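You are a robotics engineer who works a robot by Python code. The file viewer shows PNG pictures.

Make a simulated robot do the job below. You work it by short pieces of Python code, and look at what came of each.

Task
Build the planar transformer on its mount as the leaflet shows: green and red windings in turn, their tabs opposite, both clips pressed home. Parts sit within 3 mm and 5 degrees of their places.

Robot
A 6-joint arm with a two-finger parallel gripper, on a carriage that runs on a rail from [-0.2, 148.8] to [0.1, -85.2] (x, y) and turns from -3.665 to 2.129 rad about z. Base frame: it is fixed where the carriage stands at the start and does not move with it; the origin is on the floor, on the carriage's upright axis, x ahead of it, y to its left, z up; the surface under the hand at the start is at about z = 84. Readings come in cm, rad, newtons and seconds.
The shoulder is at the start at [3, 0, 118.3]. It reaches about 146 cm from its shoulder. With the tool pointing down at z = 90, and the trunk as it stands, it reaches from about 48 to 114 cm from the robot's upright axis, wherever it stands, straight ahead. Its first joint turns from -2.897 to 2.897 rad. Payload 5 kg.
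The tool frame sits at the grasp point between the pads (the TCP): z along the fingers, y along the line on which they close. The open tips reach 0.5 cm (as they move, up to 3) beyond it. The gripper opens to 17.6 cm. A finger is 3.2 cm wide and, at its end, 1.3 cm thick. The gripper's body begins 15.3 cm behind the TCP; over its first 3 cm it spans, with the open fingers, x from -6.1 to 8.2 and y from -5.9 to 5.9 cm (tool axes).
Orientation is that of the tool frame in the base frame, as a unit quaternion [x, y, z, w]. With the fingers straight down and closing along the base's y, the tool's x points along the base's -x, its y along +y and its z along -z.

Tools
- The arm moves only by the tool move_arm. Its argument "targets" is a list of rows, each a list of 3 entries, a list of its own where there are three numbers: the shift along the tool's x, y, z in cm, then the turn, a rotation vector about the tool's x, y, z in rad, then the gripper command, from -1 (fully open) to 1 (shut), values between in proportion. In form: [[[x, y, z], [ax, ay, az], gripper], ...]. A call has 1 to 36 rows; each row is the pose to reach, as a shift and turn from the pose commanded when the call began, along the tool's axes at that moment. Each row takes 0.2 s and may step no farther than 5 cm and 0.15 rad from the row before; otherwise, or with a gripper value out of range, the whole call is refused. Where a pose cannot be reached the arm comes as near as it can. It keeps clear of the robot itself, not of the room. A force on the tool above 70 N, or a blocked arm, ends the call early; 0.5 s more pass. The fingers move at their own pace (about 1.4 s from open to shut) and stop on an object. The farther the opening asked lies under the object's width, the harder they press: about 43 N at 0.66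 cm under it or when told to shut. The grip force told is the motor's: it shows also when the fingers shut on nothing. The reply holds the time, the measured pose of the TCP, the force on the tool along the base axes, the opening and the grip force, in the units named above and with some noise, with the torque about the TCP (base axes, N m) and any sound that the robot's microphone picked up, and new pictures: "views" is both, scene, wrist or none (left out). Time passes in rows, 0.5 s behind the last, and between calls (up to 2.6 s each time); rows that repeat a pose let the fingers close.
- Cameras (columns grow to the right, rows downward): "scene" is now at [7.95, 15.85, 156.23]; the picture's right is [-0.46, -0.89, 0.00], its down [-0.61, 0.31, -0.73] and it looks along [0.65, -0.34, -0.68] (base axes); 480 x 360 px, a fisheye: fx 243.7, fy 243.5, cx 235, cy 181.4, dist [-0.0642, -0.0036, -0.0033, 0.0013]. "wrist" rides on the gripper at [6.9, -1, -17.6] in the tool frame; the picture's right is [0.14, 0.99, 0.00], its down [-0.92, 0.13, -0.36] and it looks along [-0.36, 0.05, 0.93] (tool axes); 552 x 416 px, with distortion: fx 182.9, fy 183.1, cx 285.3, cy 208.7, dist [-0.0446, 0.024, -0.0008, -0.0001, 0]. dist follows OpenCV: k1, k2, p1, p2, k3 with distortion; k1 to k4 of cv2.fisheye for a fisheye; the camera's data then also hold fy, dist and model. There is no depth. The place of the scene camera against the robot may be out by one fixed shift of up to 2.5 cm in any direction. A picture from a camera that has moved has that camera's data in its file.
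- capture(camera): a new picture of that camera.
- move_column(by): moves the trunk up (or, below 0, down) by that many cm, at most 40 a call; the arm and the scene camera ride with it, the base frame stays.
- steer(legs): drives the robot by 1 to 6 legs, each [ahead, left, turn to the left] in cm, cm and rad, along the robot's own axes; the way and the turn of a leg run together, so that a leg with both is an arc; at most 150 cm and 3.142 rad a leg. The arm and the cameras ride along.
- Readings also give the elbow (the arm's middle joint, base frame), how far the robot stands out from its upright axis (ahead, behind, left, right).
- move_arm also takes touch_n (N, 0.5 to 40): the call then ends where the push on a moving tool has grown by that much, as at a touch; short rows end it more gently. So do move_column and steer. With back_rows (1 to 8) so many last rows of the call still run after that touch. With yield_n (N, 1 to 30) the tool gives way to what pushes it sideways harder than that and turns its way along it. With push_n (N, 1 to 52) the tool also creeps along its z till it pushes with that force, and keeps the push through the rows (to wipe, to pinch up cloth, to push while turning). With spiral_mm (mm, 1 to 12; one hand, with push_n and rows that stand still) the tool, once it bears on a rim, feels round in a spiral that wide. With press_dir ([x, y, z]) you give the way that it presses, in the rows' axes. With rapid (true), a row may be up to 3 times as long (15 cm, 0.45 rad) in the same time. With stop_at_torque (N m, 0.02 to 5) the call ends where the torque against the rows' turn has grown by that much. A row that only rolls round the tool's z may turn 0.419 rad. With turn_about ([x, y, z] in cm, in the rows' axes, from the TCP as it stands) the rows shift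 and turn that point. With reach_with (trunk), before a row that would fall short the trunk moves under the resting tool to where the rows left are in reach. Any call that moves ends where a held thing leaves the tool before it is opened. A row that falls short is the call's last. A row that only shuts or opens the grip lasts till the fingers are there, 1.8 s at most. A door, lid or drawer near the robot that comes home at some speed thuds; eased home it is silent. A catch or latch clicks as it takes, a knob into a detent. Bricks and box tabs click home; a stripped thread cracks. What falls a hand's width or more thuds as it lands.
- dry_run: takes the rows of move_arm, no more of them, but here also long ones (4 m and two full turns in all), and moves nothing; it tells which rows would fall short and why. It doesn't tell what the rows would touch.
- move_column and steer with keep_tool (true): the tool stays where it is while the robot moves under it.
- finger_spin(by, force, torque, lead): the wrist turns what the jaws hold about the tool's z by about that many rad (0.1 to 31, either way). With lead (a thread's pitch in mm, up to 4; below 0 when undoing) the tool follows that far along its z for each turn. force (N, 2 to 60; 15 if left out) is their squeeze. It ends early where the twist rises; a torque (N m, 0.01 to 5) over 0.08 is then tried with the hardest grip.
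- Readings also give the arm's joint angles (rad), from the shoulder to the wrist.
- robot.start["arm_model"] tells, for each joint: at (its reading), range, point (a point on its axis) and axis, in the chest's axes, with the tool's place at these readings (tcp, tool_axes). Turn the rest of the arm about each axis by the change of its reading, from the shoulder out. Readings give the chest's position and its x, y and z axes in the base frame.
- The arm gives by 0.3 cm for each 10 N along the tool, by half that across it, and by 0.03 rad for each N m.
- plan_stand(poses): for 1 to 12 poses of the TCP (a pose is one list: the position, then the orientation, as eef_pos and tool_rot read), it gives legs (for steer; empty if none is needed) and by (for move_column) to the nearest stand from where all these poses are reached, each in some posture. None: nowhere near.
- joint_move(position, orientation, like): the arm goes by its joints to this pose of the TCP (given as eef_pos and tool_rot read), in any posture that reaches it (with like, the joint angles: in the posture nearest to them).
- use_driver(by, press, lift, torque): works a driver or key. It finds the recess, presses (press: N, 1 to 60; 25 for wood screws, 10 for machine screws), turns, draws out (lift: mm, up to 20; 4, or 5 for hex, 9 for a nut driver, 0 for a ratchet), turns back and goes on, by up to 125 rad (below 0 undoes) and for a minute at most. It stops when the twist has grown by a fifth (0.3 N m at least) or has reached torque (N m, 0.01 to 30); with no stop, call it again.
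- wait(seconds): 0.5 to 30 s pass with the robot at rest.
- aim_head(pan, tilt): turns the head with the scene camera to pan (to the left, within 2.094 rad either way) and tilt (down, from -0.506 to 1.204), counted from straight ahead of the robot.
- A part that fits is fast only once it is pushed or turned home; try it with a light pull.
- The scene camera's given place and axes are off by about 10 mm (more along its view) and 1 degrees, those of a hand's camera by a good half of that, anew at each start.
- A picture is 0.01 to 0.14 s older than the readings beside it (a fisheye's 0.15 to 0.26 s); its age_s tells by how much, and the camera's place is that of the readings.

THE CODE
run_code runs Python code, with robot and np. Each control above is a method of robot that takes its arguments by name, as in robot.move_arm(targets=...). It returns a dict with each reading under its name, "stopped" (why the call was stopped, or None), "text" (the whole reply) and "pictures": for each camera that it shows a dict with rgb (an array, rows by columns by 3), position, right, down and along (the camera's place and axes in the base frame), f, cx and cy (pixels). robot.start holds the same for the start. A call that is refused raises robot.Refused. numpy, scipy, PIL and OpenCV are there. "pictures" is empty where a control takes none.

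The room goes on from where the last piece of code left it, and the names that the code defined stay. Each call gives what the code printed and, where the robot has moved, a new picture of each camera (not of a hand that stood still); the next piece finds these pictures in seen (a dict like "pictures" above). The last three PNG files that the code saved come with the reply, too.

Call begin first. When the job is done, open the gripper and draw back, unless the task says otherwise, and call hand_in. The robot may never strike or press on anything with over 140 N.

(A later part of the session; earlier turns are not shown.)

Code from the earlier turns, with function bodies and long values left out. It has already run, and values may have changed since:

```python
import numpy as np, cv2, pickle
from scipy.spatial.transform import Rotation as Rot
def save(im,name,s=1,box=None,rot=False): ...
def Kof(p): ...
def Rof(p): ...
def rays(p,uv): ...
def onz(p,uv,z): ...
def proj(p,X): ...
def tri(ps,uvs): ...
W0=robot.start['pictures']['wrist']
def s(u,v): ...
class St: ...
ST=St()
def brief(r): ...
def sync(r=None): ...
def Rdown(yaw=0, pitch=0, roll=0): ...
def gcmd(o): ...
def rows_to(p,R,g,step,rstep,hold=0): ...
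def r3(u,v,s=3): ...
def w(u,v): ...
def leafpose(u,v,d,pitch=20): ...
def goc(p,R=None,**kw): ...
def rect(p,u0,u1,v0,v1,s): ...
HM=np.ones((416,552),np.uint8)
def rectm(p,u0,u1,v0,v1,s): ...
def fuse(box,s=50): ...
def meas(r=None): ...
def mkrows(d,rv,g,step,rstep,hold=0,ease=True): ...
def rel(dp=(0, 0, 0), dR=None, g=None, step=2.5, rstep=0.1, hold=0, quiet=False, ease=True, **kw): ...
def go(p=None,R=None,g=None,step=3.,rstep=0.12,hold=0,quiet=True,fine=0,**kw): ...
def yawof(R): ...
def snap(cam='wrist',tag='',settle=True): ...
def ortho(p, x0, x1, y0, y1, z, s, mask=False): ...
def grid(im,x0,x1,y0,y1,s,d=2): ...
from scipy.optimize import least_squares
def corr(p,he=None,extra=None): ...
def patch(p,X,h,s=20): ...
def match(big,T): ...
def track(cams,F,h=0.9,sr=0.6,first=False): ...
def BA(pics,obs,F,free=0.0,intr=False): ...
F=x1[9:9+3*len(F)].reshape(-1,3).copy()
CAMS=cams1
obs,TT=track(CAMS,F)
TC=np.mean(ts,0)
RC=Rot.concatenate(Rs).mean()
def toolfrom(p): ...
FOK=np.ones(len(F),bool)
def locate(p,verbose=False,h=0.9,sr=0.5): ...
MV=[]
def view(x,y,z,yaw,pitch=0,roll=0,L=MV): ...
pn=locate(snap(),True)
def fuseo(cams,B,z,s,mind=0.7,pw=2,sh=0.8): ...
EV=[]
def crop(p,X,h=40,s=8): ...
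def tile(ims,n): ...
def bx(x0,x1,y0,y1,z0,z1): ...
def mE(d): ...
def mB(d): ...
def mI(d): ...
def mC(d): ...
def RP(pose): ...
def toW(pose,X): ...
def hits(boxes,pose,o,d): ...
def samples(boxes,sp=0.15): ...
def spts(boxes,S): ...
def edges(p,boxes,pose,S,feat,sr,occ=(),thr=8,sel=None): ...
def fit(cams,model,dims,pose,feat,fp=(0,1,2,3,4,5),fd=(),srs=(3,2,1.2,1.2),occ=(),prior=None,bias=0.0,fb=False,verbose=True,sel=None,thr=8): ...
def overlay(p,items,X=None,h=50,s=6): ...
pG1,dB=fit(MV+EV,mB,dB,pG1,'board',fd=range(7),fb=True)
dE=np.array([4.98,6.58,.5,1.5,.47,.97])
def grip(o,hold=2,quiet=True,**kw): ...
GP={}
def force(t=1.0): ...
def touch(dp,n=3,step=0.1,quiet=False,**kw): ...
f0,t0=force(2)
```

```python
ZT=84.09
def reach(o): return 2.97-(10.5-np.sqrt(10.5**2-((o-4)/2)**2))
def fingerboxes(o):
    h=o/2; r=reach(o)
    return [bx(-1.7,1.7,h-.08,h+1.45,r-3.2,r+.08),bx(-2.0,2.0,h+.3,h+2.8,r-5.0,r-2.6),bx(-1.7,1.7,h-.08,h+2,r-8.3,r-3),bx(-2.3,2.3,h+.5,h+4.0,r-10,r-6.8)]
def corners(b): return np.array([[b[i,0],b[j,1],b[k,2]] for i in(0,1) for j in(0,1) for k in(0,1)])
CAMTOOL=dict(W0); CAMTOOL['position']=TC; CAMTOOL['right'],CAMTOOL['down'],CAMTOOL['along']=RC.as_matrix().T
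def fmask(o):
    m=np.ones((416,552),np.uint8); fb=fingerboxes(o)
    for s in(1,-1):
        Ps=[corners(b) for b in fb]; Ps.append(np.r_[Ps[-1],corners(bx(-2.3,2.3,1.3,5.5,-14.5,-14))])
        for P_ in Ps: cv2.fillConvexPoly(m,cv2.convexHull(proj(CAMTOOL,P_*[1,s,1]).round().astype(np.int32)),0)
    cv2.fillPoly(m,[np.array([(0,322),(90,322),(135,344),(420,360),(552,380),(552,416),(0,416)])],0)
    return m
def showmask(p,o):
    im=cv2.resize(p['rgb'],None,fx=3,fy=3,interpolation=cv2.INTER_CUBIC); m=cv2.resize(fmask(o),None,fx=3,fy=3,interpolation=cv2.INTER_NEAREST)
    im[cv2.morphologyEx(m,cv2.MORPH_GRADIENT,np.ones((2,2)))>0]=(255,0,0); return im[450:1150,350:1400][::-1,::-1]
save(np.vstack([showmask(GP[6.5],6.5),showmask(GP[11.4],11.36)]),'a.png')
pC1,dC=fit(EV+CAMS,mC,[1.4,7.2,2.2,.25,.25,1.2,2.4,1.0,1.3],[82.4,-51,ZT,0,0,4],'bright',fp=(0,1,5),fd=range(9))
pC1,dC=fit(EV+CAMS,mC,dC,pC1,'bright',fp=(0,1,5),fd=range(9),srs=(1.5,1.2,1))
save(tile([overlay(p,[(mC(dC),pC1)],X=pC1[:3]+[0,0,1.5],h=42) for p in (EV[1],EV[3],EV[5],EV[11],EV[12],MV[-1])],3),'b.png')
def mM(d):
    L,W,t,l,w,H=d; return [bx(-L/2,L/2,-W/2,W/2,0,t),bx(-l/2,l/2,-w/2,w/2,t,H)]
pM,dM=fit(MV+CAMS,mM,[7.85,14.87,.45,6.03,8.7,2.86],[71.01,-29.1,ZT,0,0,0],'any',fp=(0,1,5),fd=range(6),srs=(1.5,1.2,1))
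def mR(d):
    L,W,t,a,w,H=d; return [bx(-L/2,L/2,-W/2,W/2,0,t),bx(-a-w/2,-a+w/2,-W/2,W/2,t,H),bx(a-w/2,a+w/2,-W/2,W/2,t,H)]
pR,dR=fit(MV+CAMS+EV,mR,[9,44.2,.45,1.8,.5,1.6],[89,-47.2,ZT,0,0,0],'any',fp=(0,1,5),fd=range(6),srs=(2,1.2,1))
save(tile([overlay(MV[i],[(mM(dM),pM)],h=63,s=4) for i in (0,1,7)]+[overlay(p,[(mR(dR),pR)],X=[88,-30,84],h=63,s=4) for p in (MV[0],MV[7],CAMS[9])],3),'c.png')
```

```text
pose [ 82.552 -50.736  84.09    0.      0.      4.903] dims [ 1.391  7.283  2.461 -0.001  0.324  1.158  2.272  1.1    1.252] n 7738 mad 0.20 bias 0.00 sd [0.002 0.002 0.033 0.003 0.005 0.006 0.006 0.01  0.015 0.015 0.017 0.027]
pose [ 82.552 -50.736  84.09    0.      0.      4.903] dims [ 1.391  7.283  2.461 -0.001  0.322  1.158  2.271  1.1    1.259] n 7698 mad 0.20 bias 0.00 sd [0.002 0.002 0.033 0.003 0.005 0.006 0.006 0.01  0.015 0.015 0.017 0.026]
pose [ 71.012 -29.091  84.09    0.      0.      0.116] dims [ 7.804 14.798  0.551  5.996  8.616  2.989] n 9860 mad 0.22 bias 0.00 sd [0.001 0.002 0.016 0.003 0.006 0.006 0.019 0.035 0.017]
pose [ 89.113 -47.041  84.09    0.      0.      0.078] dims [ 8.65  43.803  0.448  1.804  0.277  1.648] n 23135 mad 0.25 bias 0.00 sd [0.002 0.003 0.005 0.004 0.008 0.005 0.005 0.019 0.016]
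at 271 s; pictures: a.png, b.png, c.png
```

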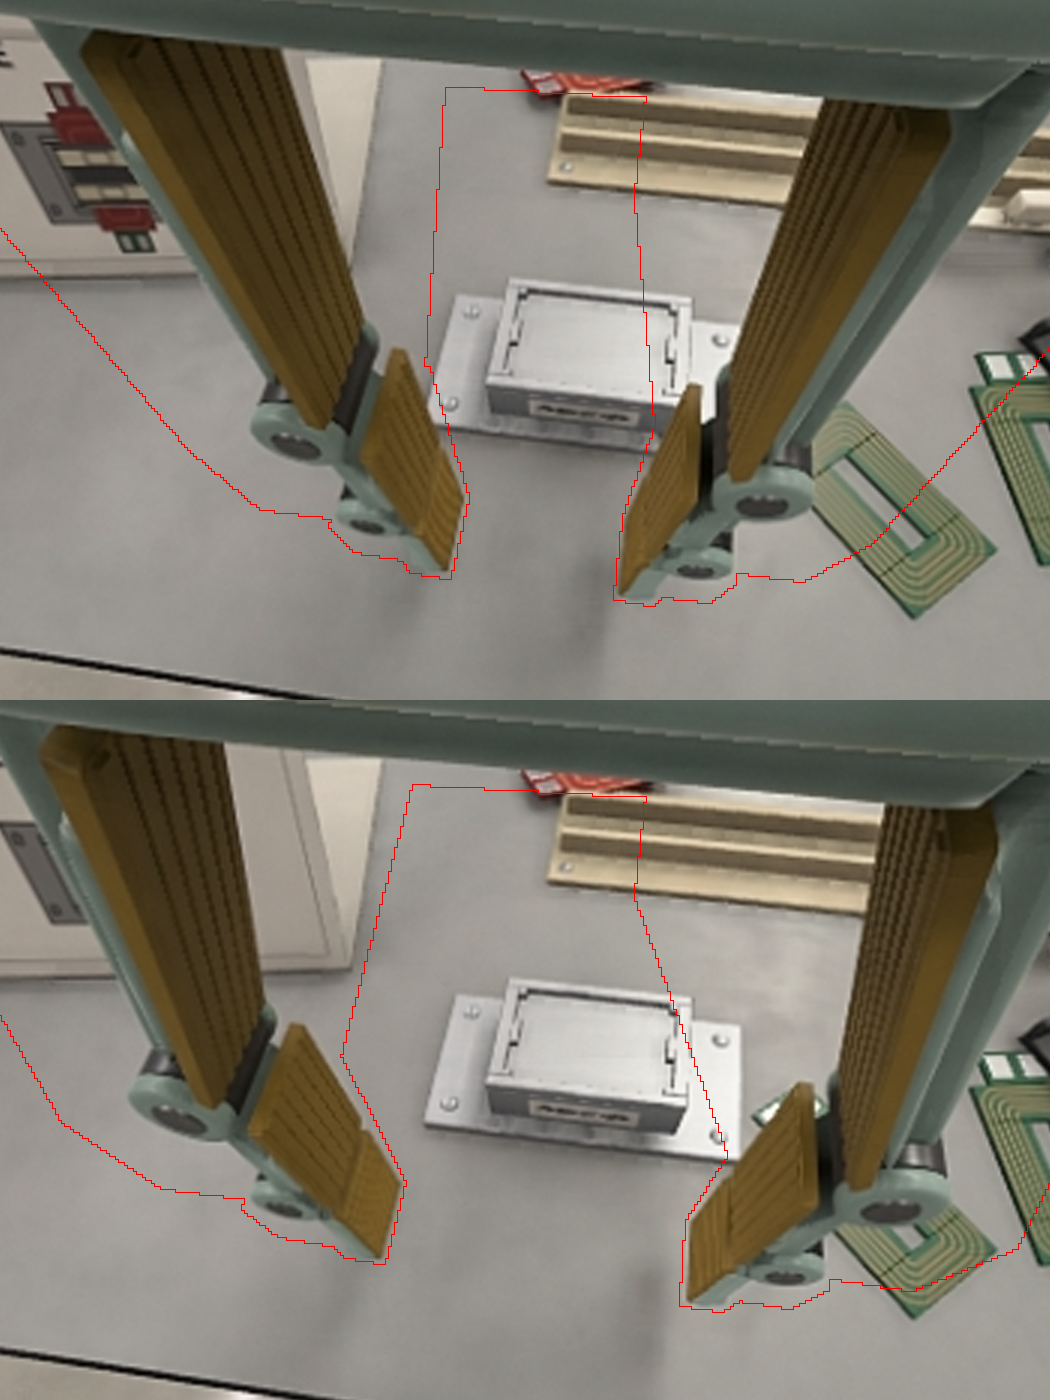

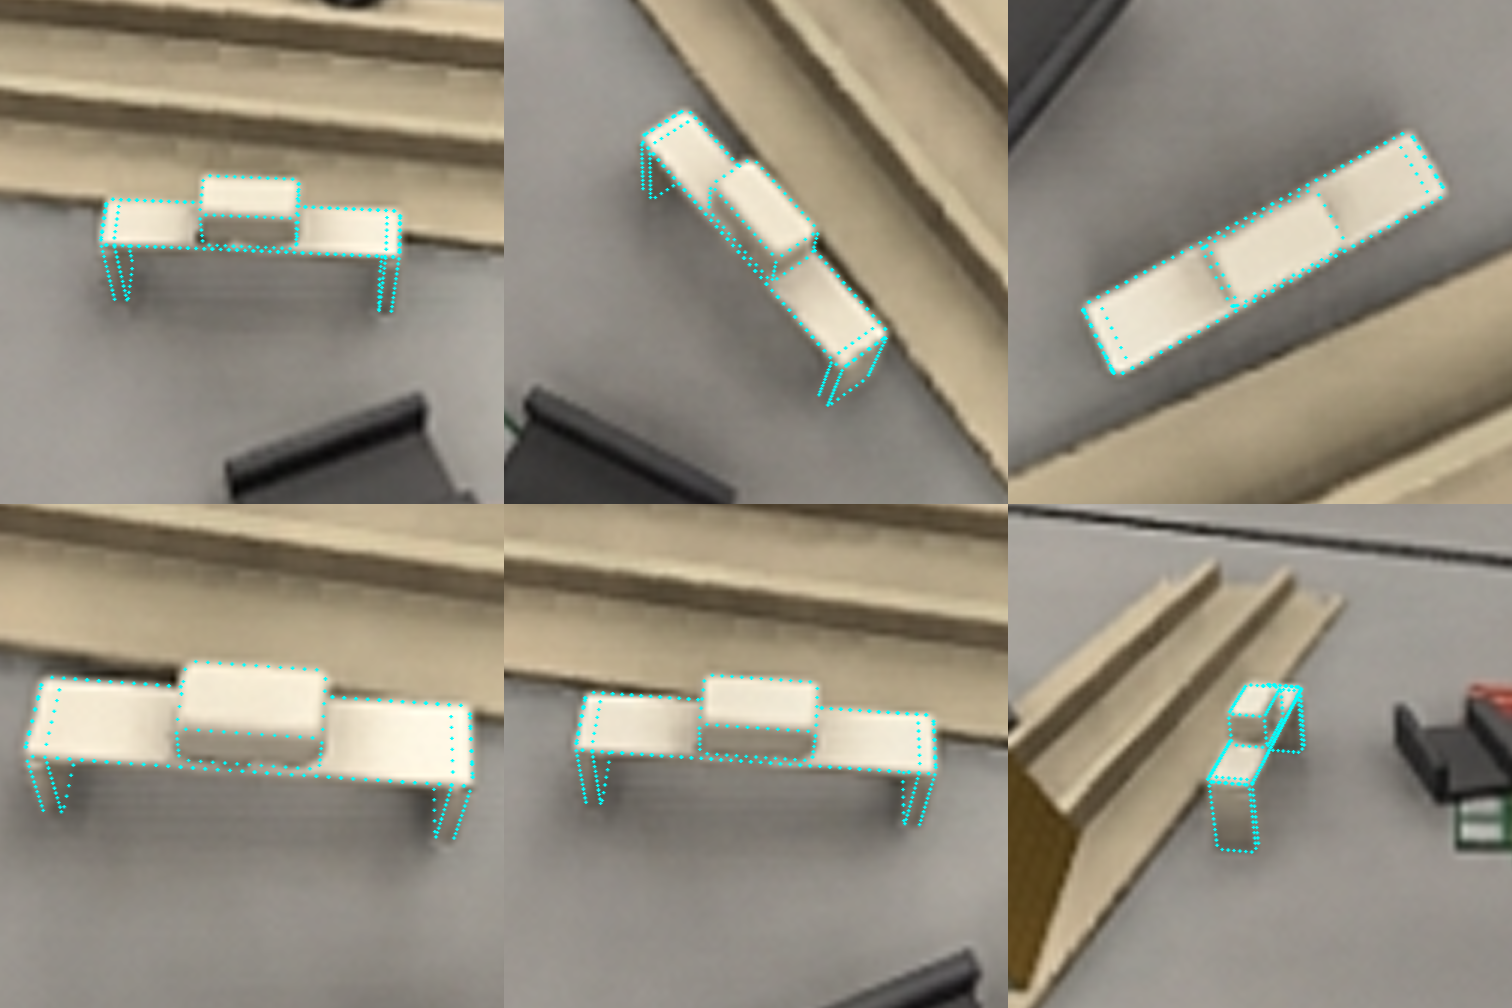

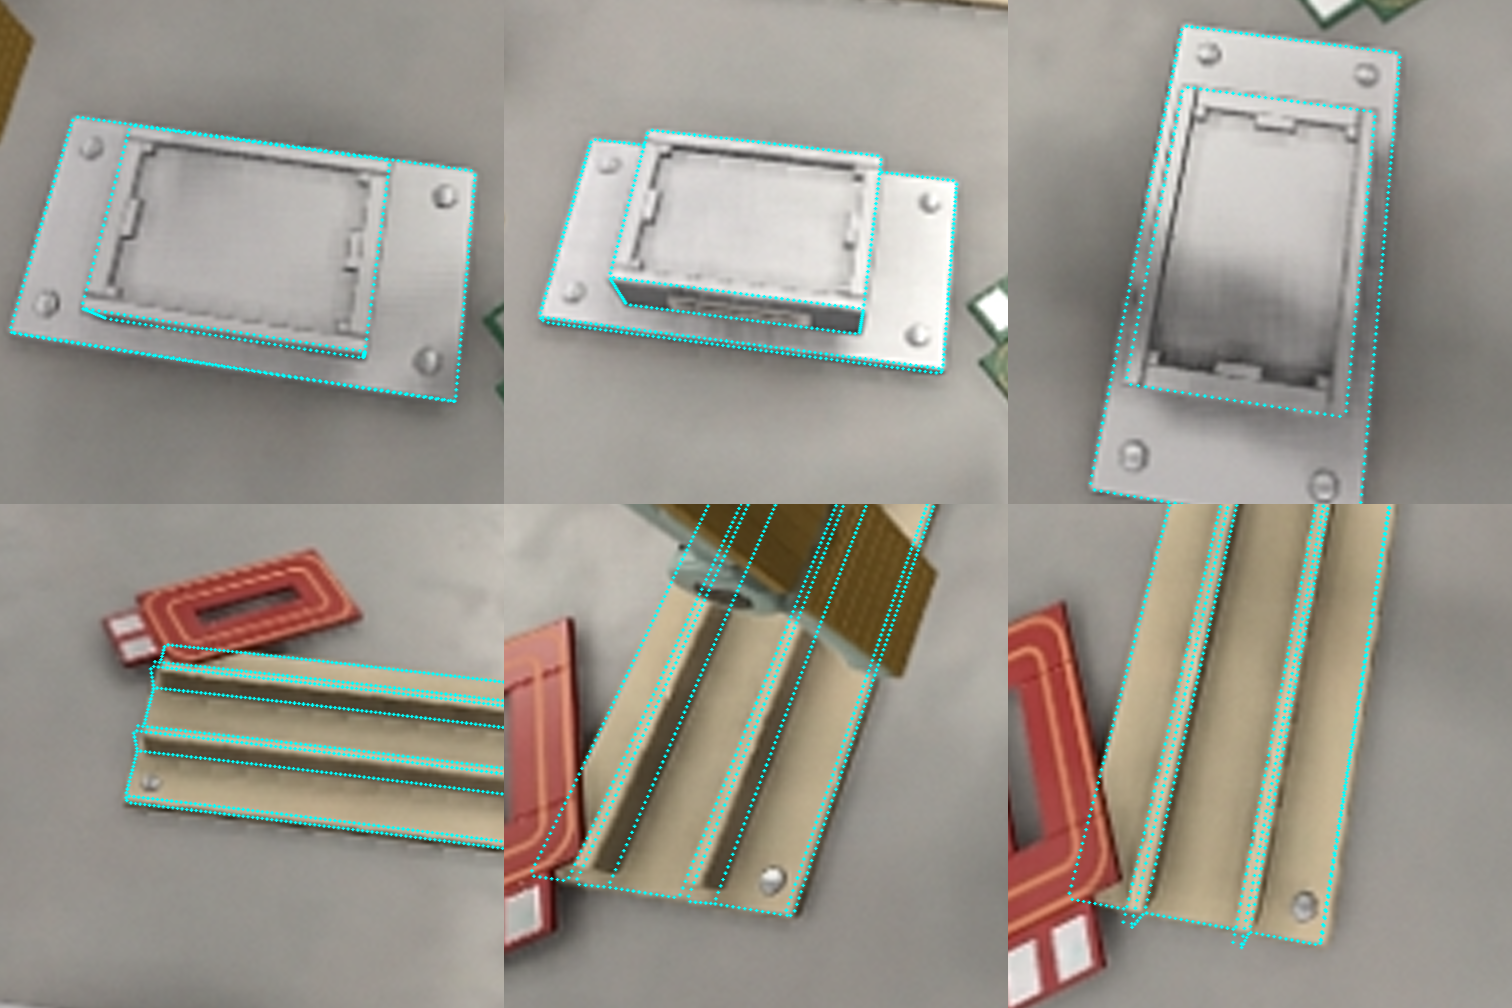

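```python
dC[3]=0.4
def fingerboxes(o):
    h=o/2; r=reach(o)
    return [bx(-1.7,1.7,h-.08,h+1.4,r-3.2,r+.08),bx(-1.9,1.9,h+.5,h+2.6,r-4.4,r-2.6),bx(-1.7,1.7,h-.08,h+1.6,r-7.2,r-3),bx(-2.1,2.1,h+.9,h+3.1,r-8.8,r-6.4)]
def fmask(o):
    m=np.ones((416,552),np.uint8); fb=fingerboxes(o)
    for s in(1,-1):
        Ps=[corners(b) for b in fb]; Ps.append(np.r_[corners(bx(-1.7,1.7,o/2+.6,o/2+2.6,reach(o)-8.8,reach(o)-8)),corners(bx(-1.7,1.7,2.6+o*.12,5.2+o*.08,-12.6,-12.5))])
        for P_ in Ps: cv2.fillConvexPoly(m,cv2.convexHull(proj(CAMTOOL,P_*[1,s,1]).round().astype(np.int32)),0)
    cv2.fillPoly(m,[np.array([(0,322),(90,322),(135,344),(420,360),(552,380),(552,416),(0,416)])],0)
    return m
save(np.vstack([showmask(GP[6.5],6.5),showmask(GP[11.4],11.36)]),'a.png')
# extra fixed landmarks: mount screws and plate corners, rack screws, green1 at its new place
newF=np.array([(73.82,-22.68,84.7),(68.2,-22.68,84.7),(73.83,-35.52,84.7),(68.21,-35.52,84.7),(74.9,-36.48,84.62),(67.12,-36.5,84.62),(85.6,-26.05,84.6),(85.6,-68.05,84.6),(92.6,-68.05,84.6)]+[tuple(toW(pG1,[x,y,.2])) for x,y in[(-4.7,2.7),(-4.7,-2.7),(4.7,2.7),(4.7,-2.7),(5.8,.85),(5.8,-.85)]])
_,T2=track(MV+EV+[pn],newF); n0=len(F); F=np.r_[F,newF]; TT=TT+T2; FOK=np.r_[FOK,np.ones(len(newF),bool)]
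GRP={'G1':list(range(n0+9,n0+15)),'G2':list(range(7,13)),'R2':list(range(13,19)),'R1':list(range(19,24)),'I':[24,25]}
SM=samples(mM(dM),0.25)
def locate(p,verbose=False,occ=(),h=0.9,sr=0.5):
    p['mask']=fmask(p['opening']) if p['opening']<17 else HM
    q=corr(p); ex=np.zeros(6); info=None
    for it in range(2):
        X=[];U=[]
        for k in np.where(FOK)[0]:
            if TT[k] is None: continue
            d=F[k]-q['position']; L=np.linalg.norm(d)
            if -d[2]/L<0.5 or d@q['along']/L<0.5: continue
            P5=F[k]+np.array([[0,0,0],[h,h,0],[h,-h,0],[-h,h,0],[-h,-h,0]]); uv=proj(q,P5).round().astype(int)
            if uv.min()<2 or uv[:,0].max()>549 or uv[:,1].max()>413 or p['mask'][uv[:,1],uv[:,0]].min()==0: continue
            if any(np.isfinite(hits(ob,np.array(op,float),q['position'],P5-q['position'])).any() for ob,op in occ): continue
            im,m=patch(q,F[k],h+sr)
            if im is None: continue
            d,c=match(cv2.GaussianBlur(im,(0,0),1.0),TT[k])
            if d is not None and c>0.87: X.append(F[k]);U.append(proj(q,F[k]-np.r_[d/20,0])[0])
        X=np.array(X).reshape(-1,3);U=np.array(U).reshape(-1,2)
        e=edges(q,mM(dM),pM,SM,'any',[2,1.2][it],occ); XM=toW(pM,spts(mM(dM),SM))
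        def f(x):
            c=corr(p,None,x); r=[(proj(c,X)-U).ravel()/0.18]
            if e is not None and len(e[0]): r.append(((proj(c,XM[e[0]])-e[1])*e[2]).sum(1)*e[3]/0.45)
            return np.concatenate(r+[x/np.array([.0014]*3+[.06]*3)])
        s=least_squares(f,ex,loss='soft_l1',x_scale=[.002]*3+[.05]*3); ex=s.x; q=corr(p,None,ex); info=(len(X),0 if e is None else len(e[0]),round(float(np.sqrt(np.mean(s.fun**2))),2))
    if verbose: print('locate',info,np.degrees(ex[:3]).round(2),ex[3:].round(3))
    q['info']=info
    return q
def tilts(R):
    z=R.apply([0,0,1]); return np.degrees(z[:2]).round(2)
def look(occ=(),verbose=True):
    p=locate(snap(),False,occ); t,R=toolfrom(p)
    if verbose: print('look',p['info'],'tcp',t,'yaw %.2f'%yawof(R),'lean',tilts(R),'open',p['opening'],'F',ST.last['wrist_force'])
    return p
def fineto(t,R,n=3,tol=0.05,occ=()):
    for i in range(n+1):
        p=look(occ); t0,R0=toolfrom(p); d=np.array(t)-t0; dR=R*R0.inv()
        if i==n or (np.abs(d).max()<tol and dR.magnitude()<0.005): break
        rel(d,dR,quiet=True,hold=1)
    return p
go([62,-34,94],Rdown(0)); grip(8.0); go([74.88,-54.81,93],Rdown(-60)); p=fineto([74.88,-54.81,90.5],Rdown(-60))
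pE,_=fit([p],mE,dE,[74.88,-54.81,ZT+.2,0,0,-60],'dark',fp=(0,1,5),bias=0.2)
save(overlay(p,[(mE(dE),pE),(mC(dC),pC1)],h=90,s=5),'b.png')
```

```text
look (24, 70, 0.76) tcp [ 74.916 -54.565  93.177] yaw -59.83 lean [-0.06 -0.12] open 8.05 F [0.0, -0.3, 0.1]
look (21, 51, 0.74) tcp [ 74.984 -54.961  90.514] yaw -59.79 lean [ 0.04 -0.07] open 8.05 F [0.5, -0.1, -0.3]
look (20, 53, 0.76) tcp [ 74.819 -54.813  90.514] yaw -60.28 lean [ 0.05 -0.05] open 8.05 F [0.2, 0.6, -0.4]
look (20, 52, 0.77) tcp [ 74.819 -54.812  90.515] yaw -60.28 lean [ 0.05 -0.05] open 8.05 F [0.0, -1.3, -0.7]
pose [ 74.889 -54.819  84.29    0.      0.    -59.929] dims  n 179 mad 0.11 bias 0.20 sd [0.008 0.009 0.187]
at 280 s; pictures: scene, wrist, a.png, b.png
```

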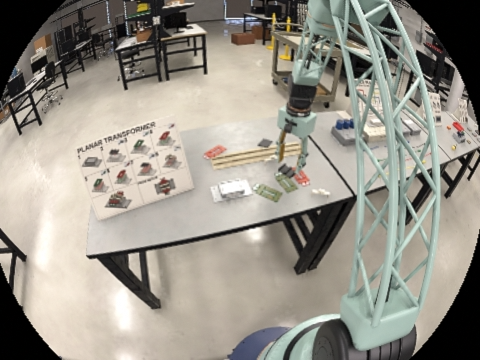

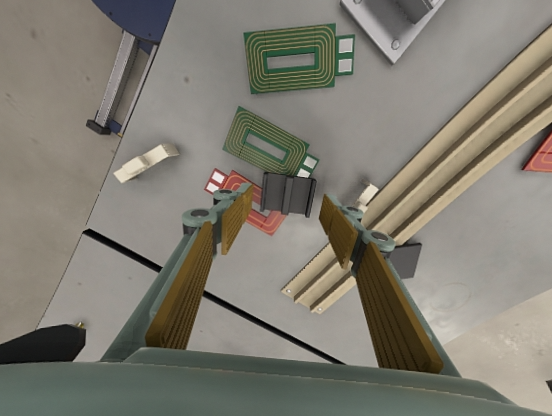

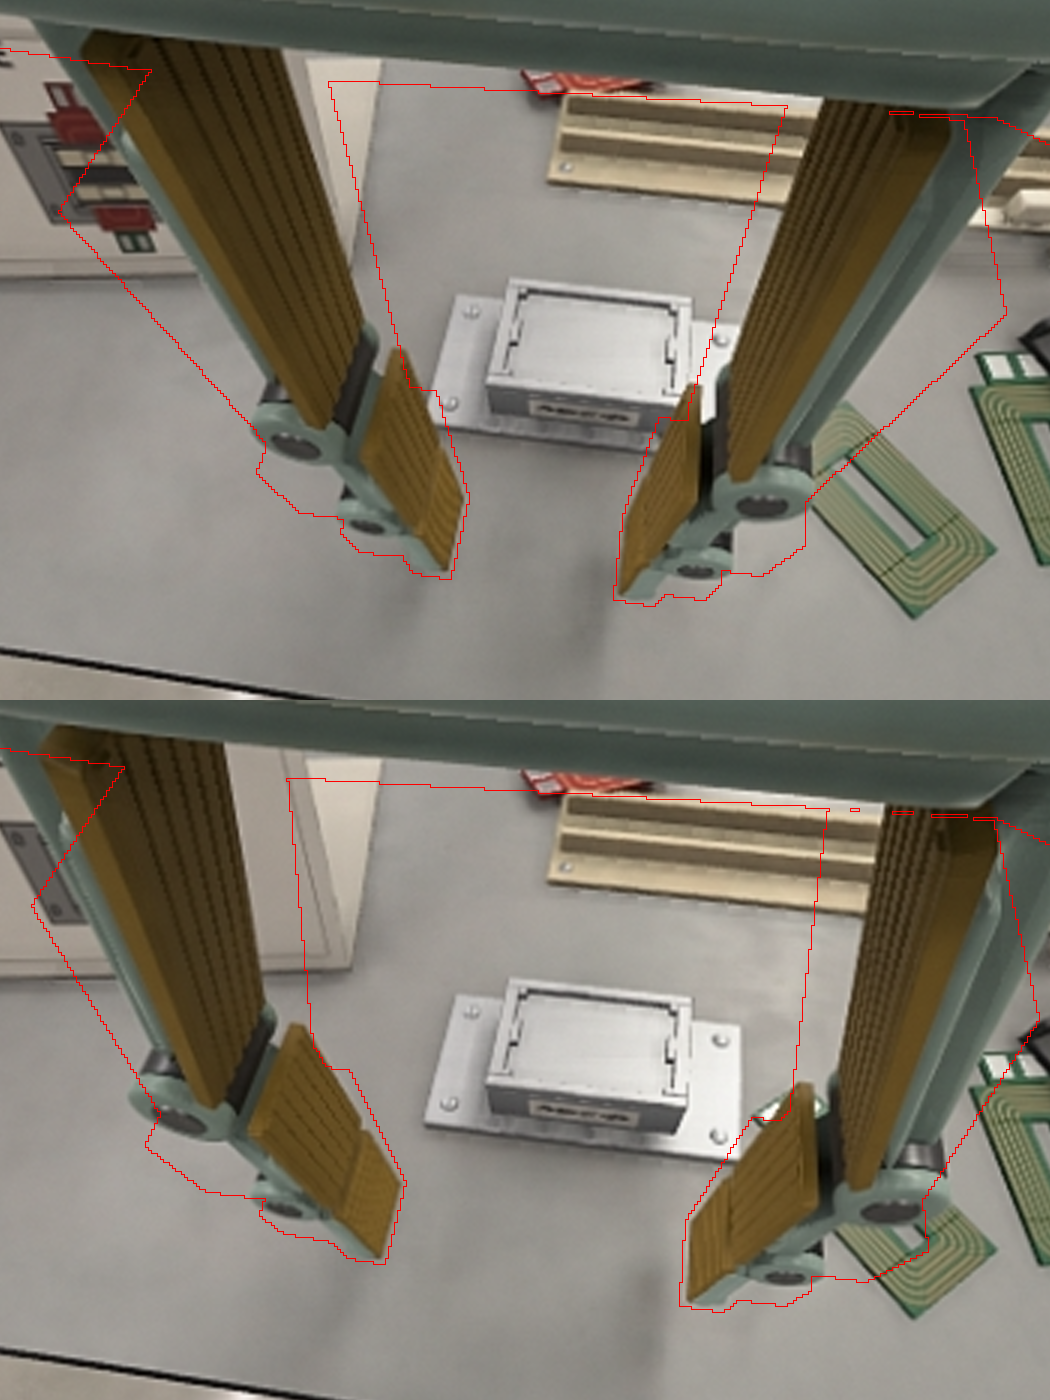

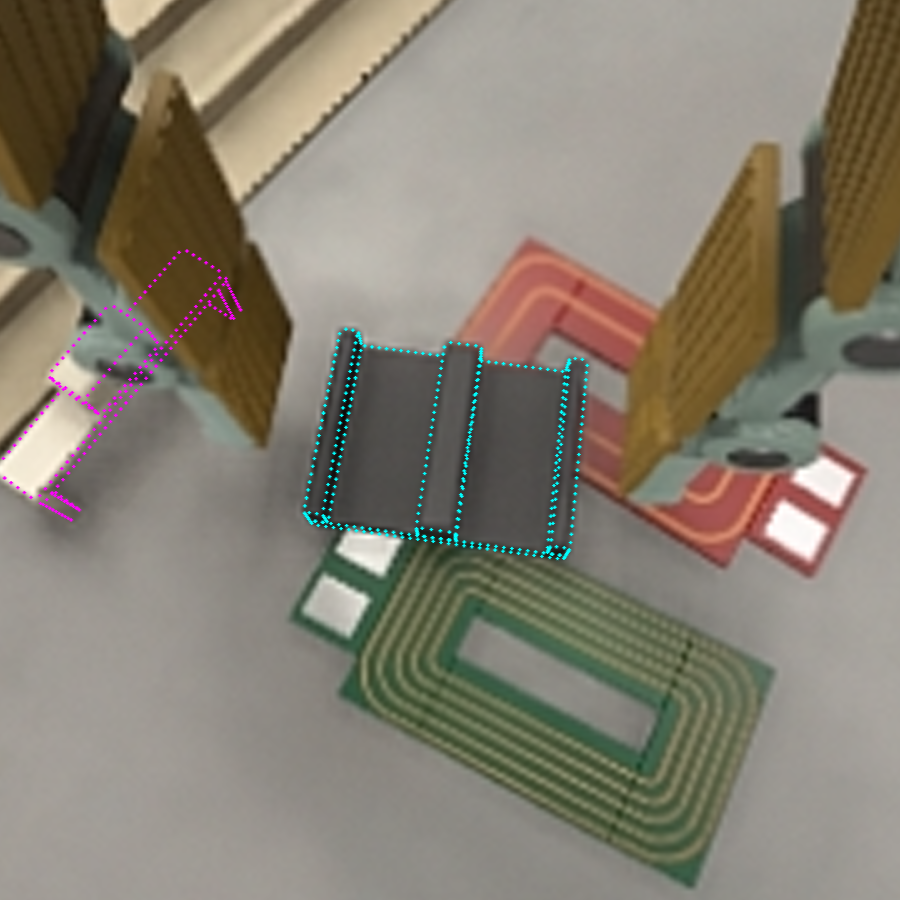

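```python
r=touch([0.03,0,-2.2],4,0.3)
p=fineto([74.885,-54.815,87.85],Rdown(-60),n=2)
save(overlay(p,[(mE(dE),pE)],h=70,s=5),'a.png')
r=grip(7.0,quiet=False); r=grip(6.15,hold=3,quiet=False)
p=look(); pEg,_=fit([p],mE,dE,pE,'dark',fp=(0,1,5),bias=0.2)
save(overlay(p,[(mE(dE),pEg)],h=70,s=7),'b.png')
```

```text
t 282.1 pos [74.95, -54.73, 88.12] rot [0.502, 0.865, -0.001, 0.0] F [0.3, 0.8, 0.2] T [-0.01, 0.04, 0.02] open 8.05 ff 0.1 stop None
   > joints allow a turn about the tool's z of: [2.269, -3.665]
look (16, 34, 0.89) tcp [ 74.891 -54.736  88.138] yaw -60.30 lean [-0.05 -0.11] open 8.05 F [-0.4, -0.4, 0.0]
look (16, 38, 0.89) tcp [ 74.891 -54.735  87.94 ] yaw -59.80 lean [0.09 0.37] open 8.05 F [-0.3, -0.3, 0.0]
look (17, 36, 1.05) tcp [ 74.954 -54.859  87.845] yaw -59.78 lean [-0.01 -0.09] open 8.05 F [-0.1, -0.4, -0.2]
t 285.6 pos [75.01, -54.81, 87.82] rot [0.498, 0.867, -0.001, 0.0] F [-0.1, 0.2, 0.4] T [0.01, 0.0, 0.02] open 7.06 ff 0.6 stop None
   > mean force: [0.12, 0.19, -0.13]
   > joints allow a turn about the tool's z of: [2.269, -3.665]
t 287.0 pos [75.01, -54.81, 87.81] rot [0.498, 0.867, 0.0, 0.0] F [-0.5, -0.1, 0.5] T [0.01, 0.02, -0.02] open 6.59 ff 24.9 stop None
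   > mean force: [0.03, -0.02, -0.1]
   > joints allow a turn about the tool's z of: [2.269, -3.665]
look (17, 34, 0.98) tcp [ 74.957 -54.855  87.841] yaw -59.78 lean [ 0.01 -0.09] open 6.59 F [-0.2, -0.1, 0.4]
pose [ 74.93  -54.769  84.29    0.      0.    -59.792] dims  n 131 mad 0.17 bias 0.20 sd [0.012 0.009 0.215]
at 288 s; pictures: scene, wrist, a.png, b.png
```

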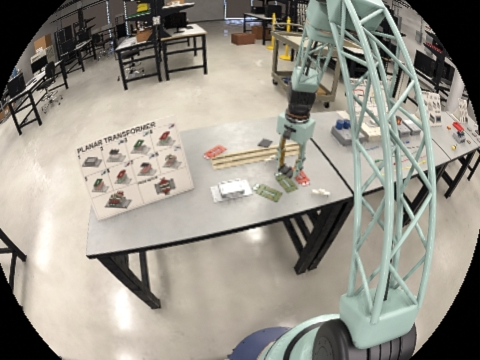

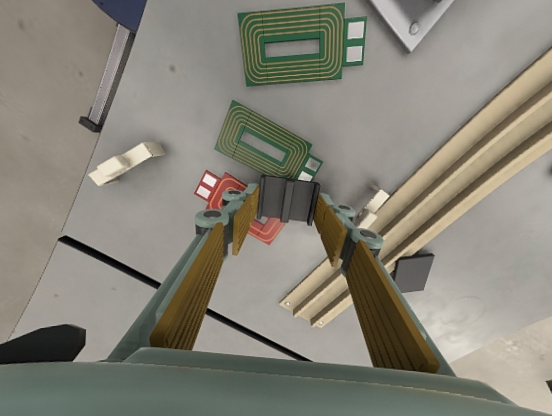

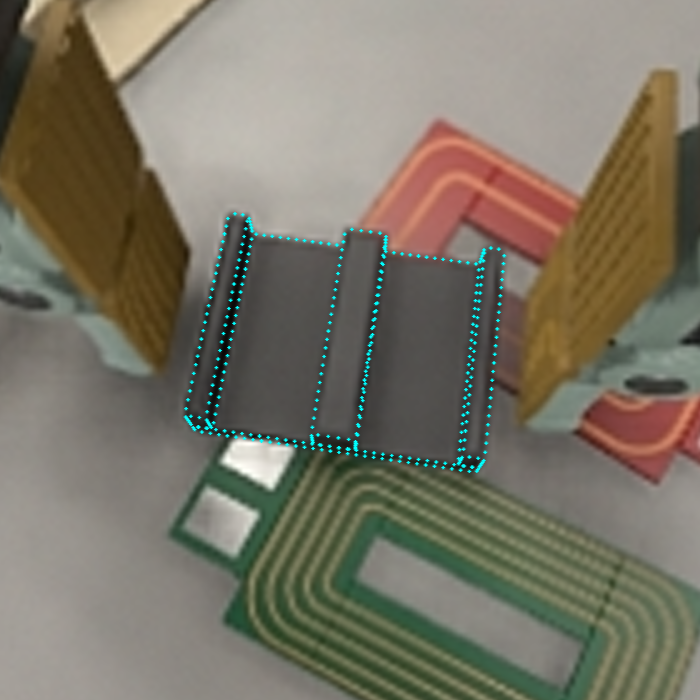

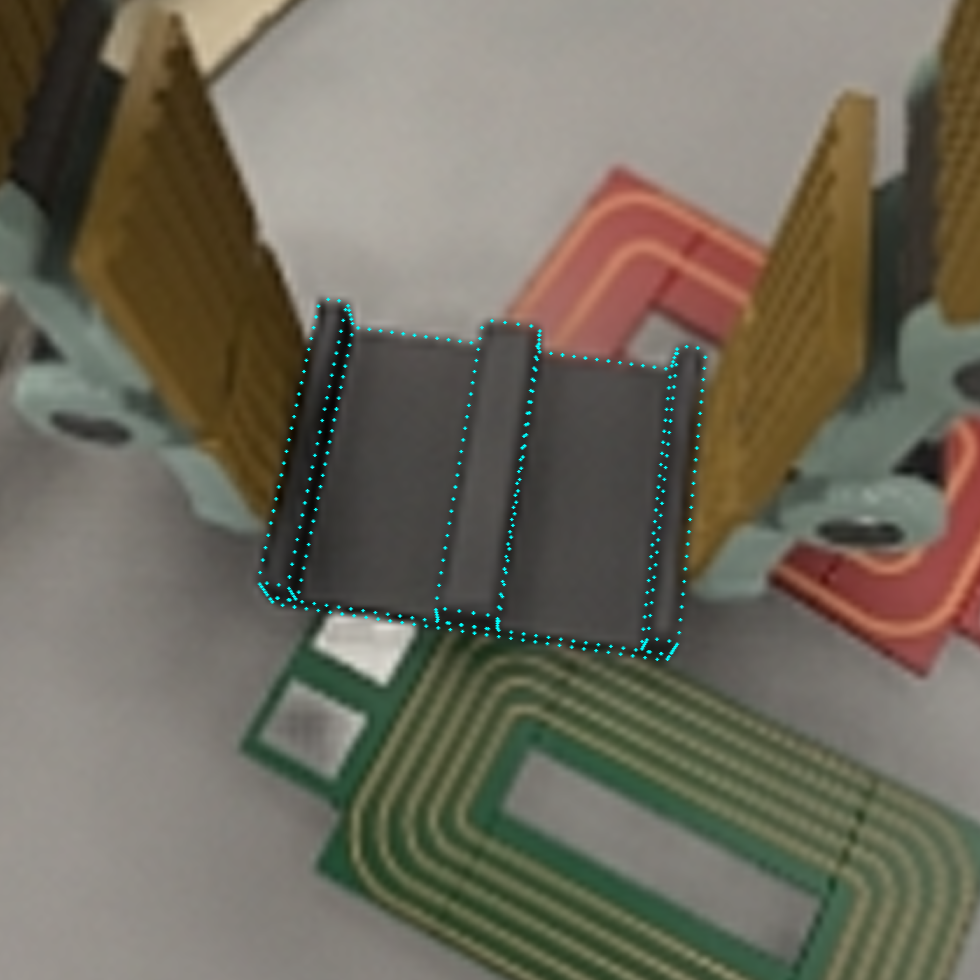

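```python
FL=Rot.from_quat([0,1,0,0])
def handframe(p):
    t,R=toolfrom(p); return t,R*FL.inv()
def tohand(p,pose):
    t,R=handframe(p); return np.r_[R.inv().apply(pose[:3]-t),(R.inv()*RP(pose)).as_euler('xyz',degrees=True)]
def fromhand(p,hp):
    t,R=handframe(p); return np.r_[t+R.apply(hp[:3]),(R*RP(hp)).as_euler('xyz',degrees=True)]
def handcam(p):
    q=dict(p); q['position']=FL.apply(TC); q['right'],q['down'],q['along']=(FL*RC).as_matrix().T
    m=fmask(p['opening']); q['mask']=m; return q
def toolfor(pose,hp):
    Rh=RP(np.array(pose,float))*RP(hp).inv(); return np.array(pose[:3])-Rh.apply(hp[:3]),Rh*FL
hE0=tohand(p,pEg); print(hE0)
rel([0,0,1.0],step=0.3,quiet=True); rel([0,0,5],step=1.5)
HV=[]
for t,y in [([77,-44,94],-40),([78,-40,94],-20),([76,-38,94],0)]:
    go(t,Rdown(y),step=2,rstep=0.08); HV.append(look())
hE,_=fit([handcam(q) for q in HV],mE,dE,hE0,'dark',fp=(0,1,5),bias=0.2)
_=fit([handcam(q) for q in HV],mE,dE,hE0,'dark',bias=0.2)
save(tile([overlay(handcam(q),[(mE(dE),hE)],h=45,s=8) for q in HV[1:]],2),'a.png')
```

```text
[-0.093  0.023 -3.55   0.034  0.086 -0.015]
t 290.7 pos [74.79, -55.02, 93.72] rot [0.498, 0.867, 0.0, 0.0] F [-0.3, 0.1, -2.1] T [-0.03, 0.04, 0.04] open 6.59 ff 24.4 stop None
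   > joints allow a turn about the tool's z of: [2.269, -3.665]
look (25, 180, 0.5) tcp [ 77.098 -43.965  94.166] yaw -40.22 lean [-0.08  0.12] open 6.59 F [-0.3, 0.1, -1.1]
look (25, 173, 0.47) tcp [ 77.939 -40.023  94.029] yaw -20.13 lean [-0.19  0.05] open 6.59 F [-0.2, 0.0, -0.9]
look (27, 178, 0.59) tcp [ 75.98  -37.978  94.083] yaw 0.29 lean [ 0.2  -0.13] open 6.59 F [0.3, 0.0, -1.6]
pose [-0.084  0.028 -3.55   0.034  0.086 -0.115] dims  n 391 mad 0.23 bias 0.20 sd [0.006 0.007 0.135]
pose [-0.057  0.026 -3.664 -0.286  0.781 -0.016] dims  n 400 mad 0.14 bias 0.20 sd [0.012 0.01  0.035 0.534 0.557 0.161]
at 298 s; pictures: scene, wrist, a.png
```

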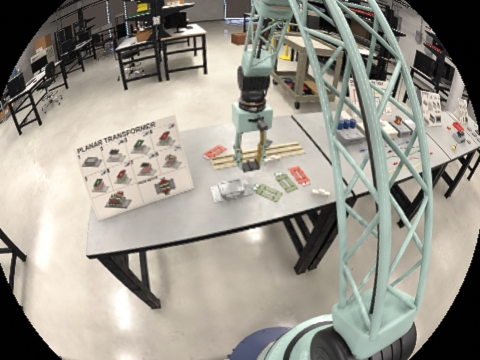

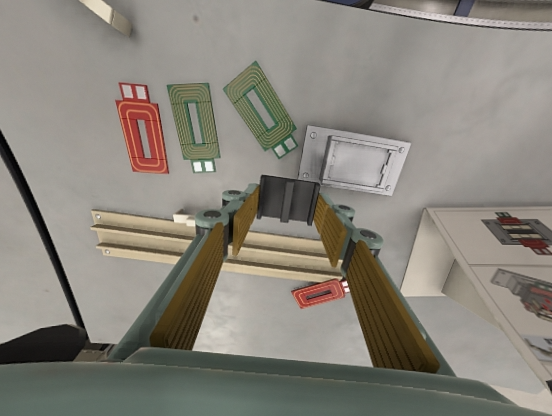

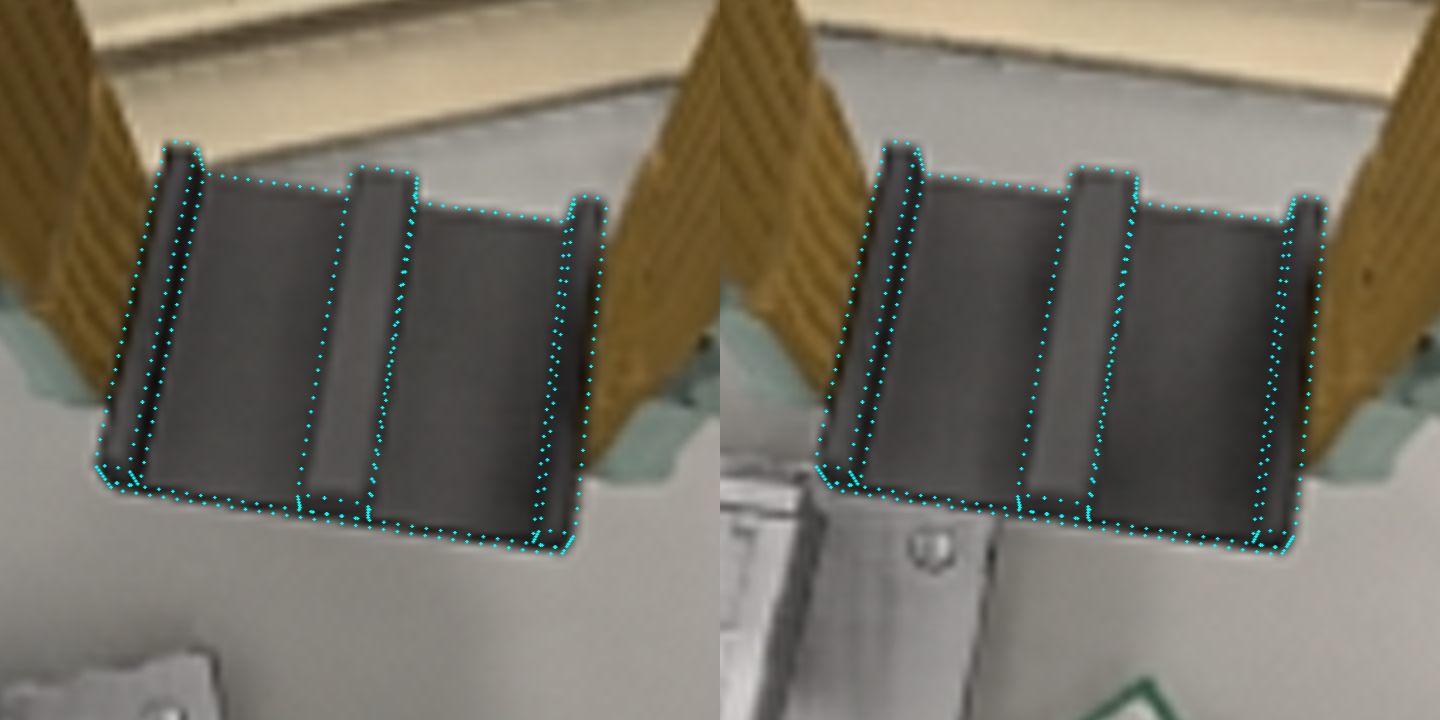

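```python
def lookheld(boxes,hp,target,occ=()):
    p0=snap(); q=corr(p0); p=locate(p0,False,[(boxes,fromhand(q,hp))]+list(occ)); w=fromhand(p,hp)
    e=w-np.array(target); e[3:]=(e[3:]+180)%360-180
    print('held',p['info'],'z %.3f'%w[2],'err',e.round(3),'F',ST.last['wrist_force'],'T',ST.last['torque'],'open',p['opening']); return p,w,e
def hover(boxes,hp,target,n=4,tol=0.035,occ=(),ztol=0.1,atol=0.4,gain=1.0):
    t,R=toolfor(target,hp)
    for i in range(n+1):
        p,w,e=lookheld(boxes,hp,target,occ)
        if i==n or (abs(e[:2]).max()<tol and abs(e[2])<ztol and abs(e[3:]).max()<atol): break
        t0,R0=toolfrom(p); rel((t-t0)*gain,Rot.from_rotvec((R*R0.inv()).as_rotvec()*gain),quiet=True,hold=1,step=0.5)
    return p,w,e
hE=np.array([-0.08,0.027,-3.57,0,0.1,-0.08])
MC=np.array([71.012,-29.093]); MY=0.1
tg=np.r_[MC,88.5,0,0,MY]; go(*toolfor(tg+[0,0,1,0,0,0],hE),step=2)
p,w,e=hover(mE(dE),hE,tg,n=1)
tg[2]=87.35; p,w,e=hover(mE(dE),hE,tg,n=5)
save(overlay(p,[(mE(dE),w),(mM(dM),pM)],h=70,s=8),'a.png'); save(crop(p,w[:3],70,8),'b.png')
```

```text
held (31, 95, 0.68) z 89.514 err [ 0.021  0.033  1.014  0.207 -0.07   0.058] F [-0.2, 0.0, -1.7] T [0.02, 0.03, 0.02] open 6.59
held (29, 94, 0.76) z 88.503 err [-0.044  0.015  0.003 -0.285  0.045 -0.426] F [0.5, -0.8, -0.9] T [0.02, 0.0, 0.0] open 6.59
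held (29, 94, 0.77) z 88.503 err [-0.047  0.014  1.153 -0.284  0.046 -0.425] F [-0.2, -0.4, -1.2] T [0.01, 0.02, 0.0] open 6.59
held (27, 91, 0.79) z 87.325 err [-0.069  0.047 -0.025  0.171 -0.095  0.061] F [-1.2, -0.4, -1.4] T [0.02, 0.02, 0.01] open 6.59
held (28, 92, 0.73) z 87.383 err [ 0.021  0.013  0.033  0.18  -0.091  0.07 ] F [-0.3, 0.2, -1.8] T [0.0, -0.01, 0.0] open 6.59
at 305 s; pictures: scene, wrist, a.png, b.png
```

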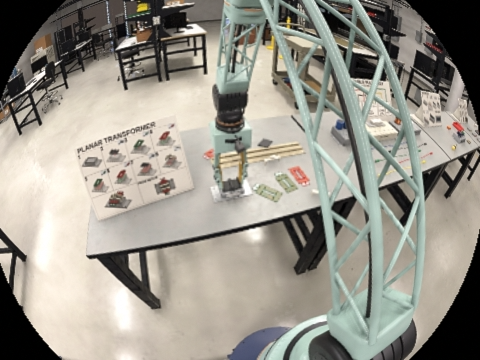

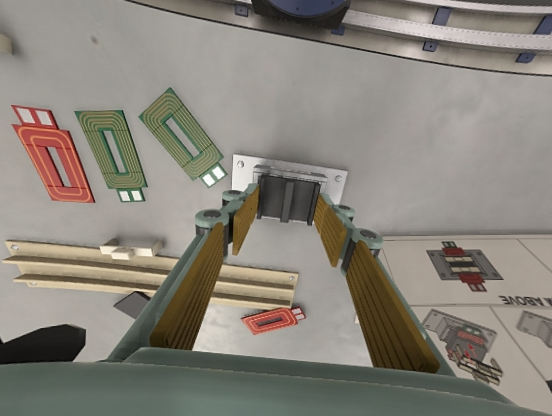

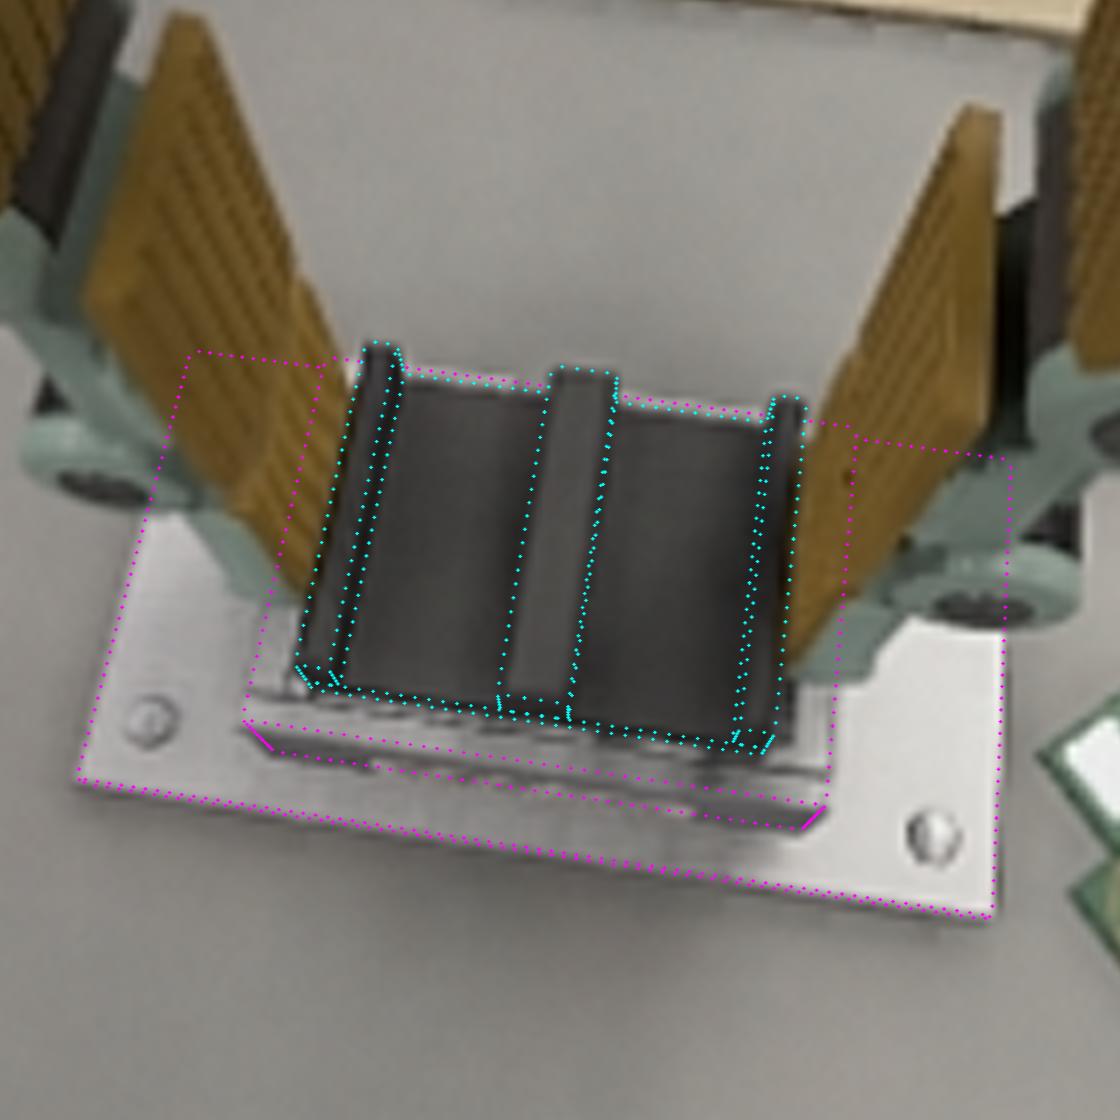

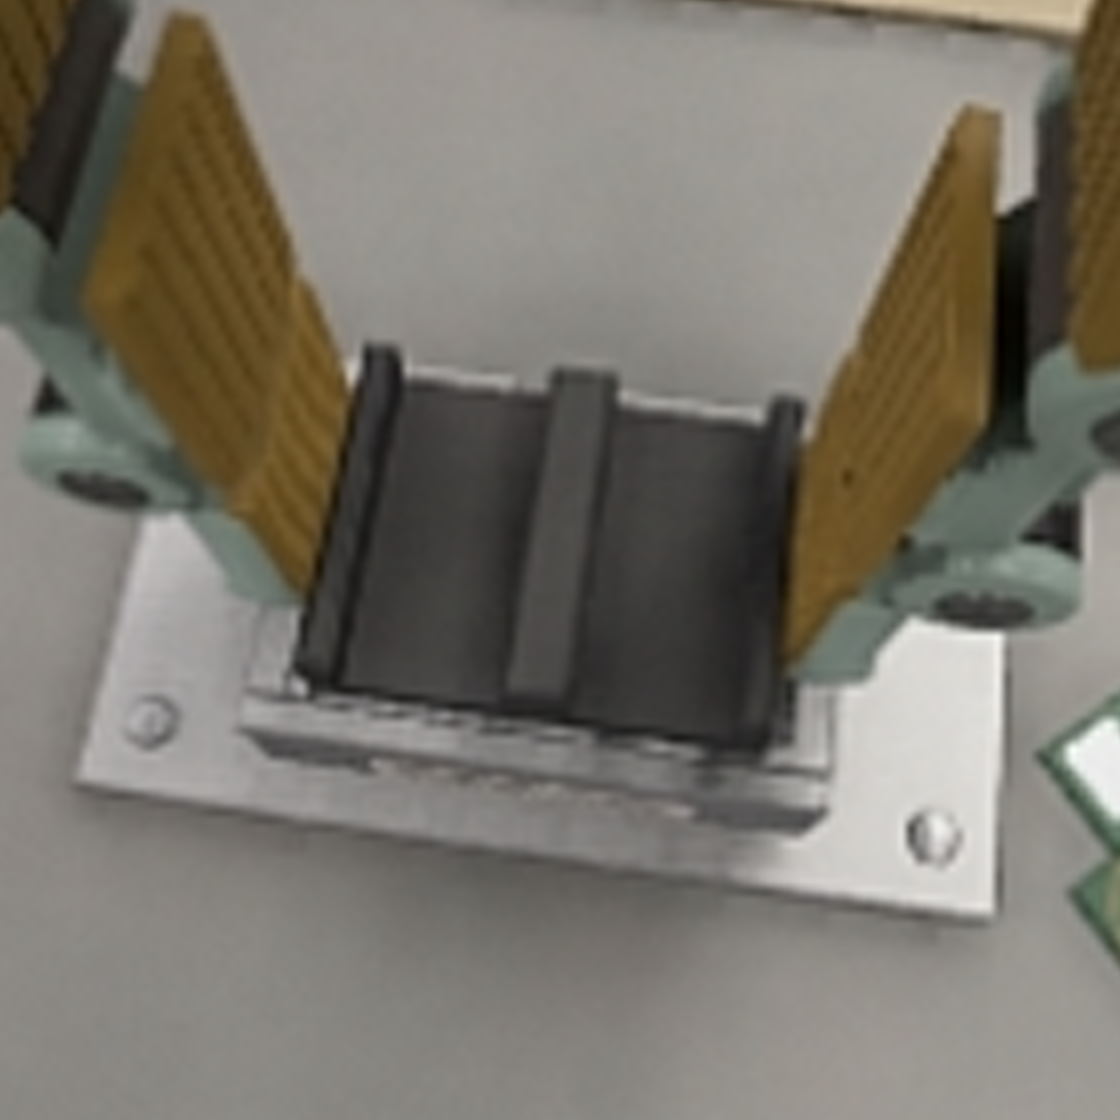

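```python
r=touch([0,0,-1.0],4,0.06)
p,w,e=lookheld(mE(dE),hE,tg)
save(crop(p,w[:3],70,8),'b.png')
```

```text
t 308.3 pos [71.15, -29.16, 90.21] rot [-0.002, 1.0, 0.001, 0.001] F [0.0, 0.1, -0.6] T [-0.06, 0.02, -0.01] open 6.59 ff 24.5 stop stopped in row 13: the force on the tool changed by as much as was asked; the commanded pose now lies on the row's line, as far along as the tool got
   > joints allow a turn about the tool's z of: [2.967, -2.967]
   > stopped in row 13: the force on the tool changed by as much as was asked; the commanded pose now lies on the row's line, as far along as the tool got
held (26, 112, 0.73) z 86.669 err [ 0.029 -0.025 -0.681  0.111 -0.011  0.059] F [-0.2, -0.4, 0.3] T [-0.07, 0.08, 0.0] open 6.59
at 309 s; pictures: scene, wrist, b.png
```

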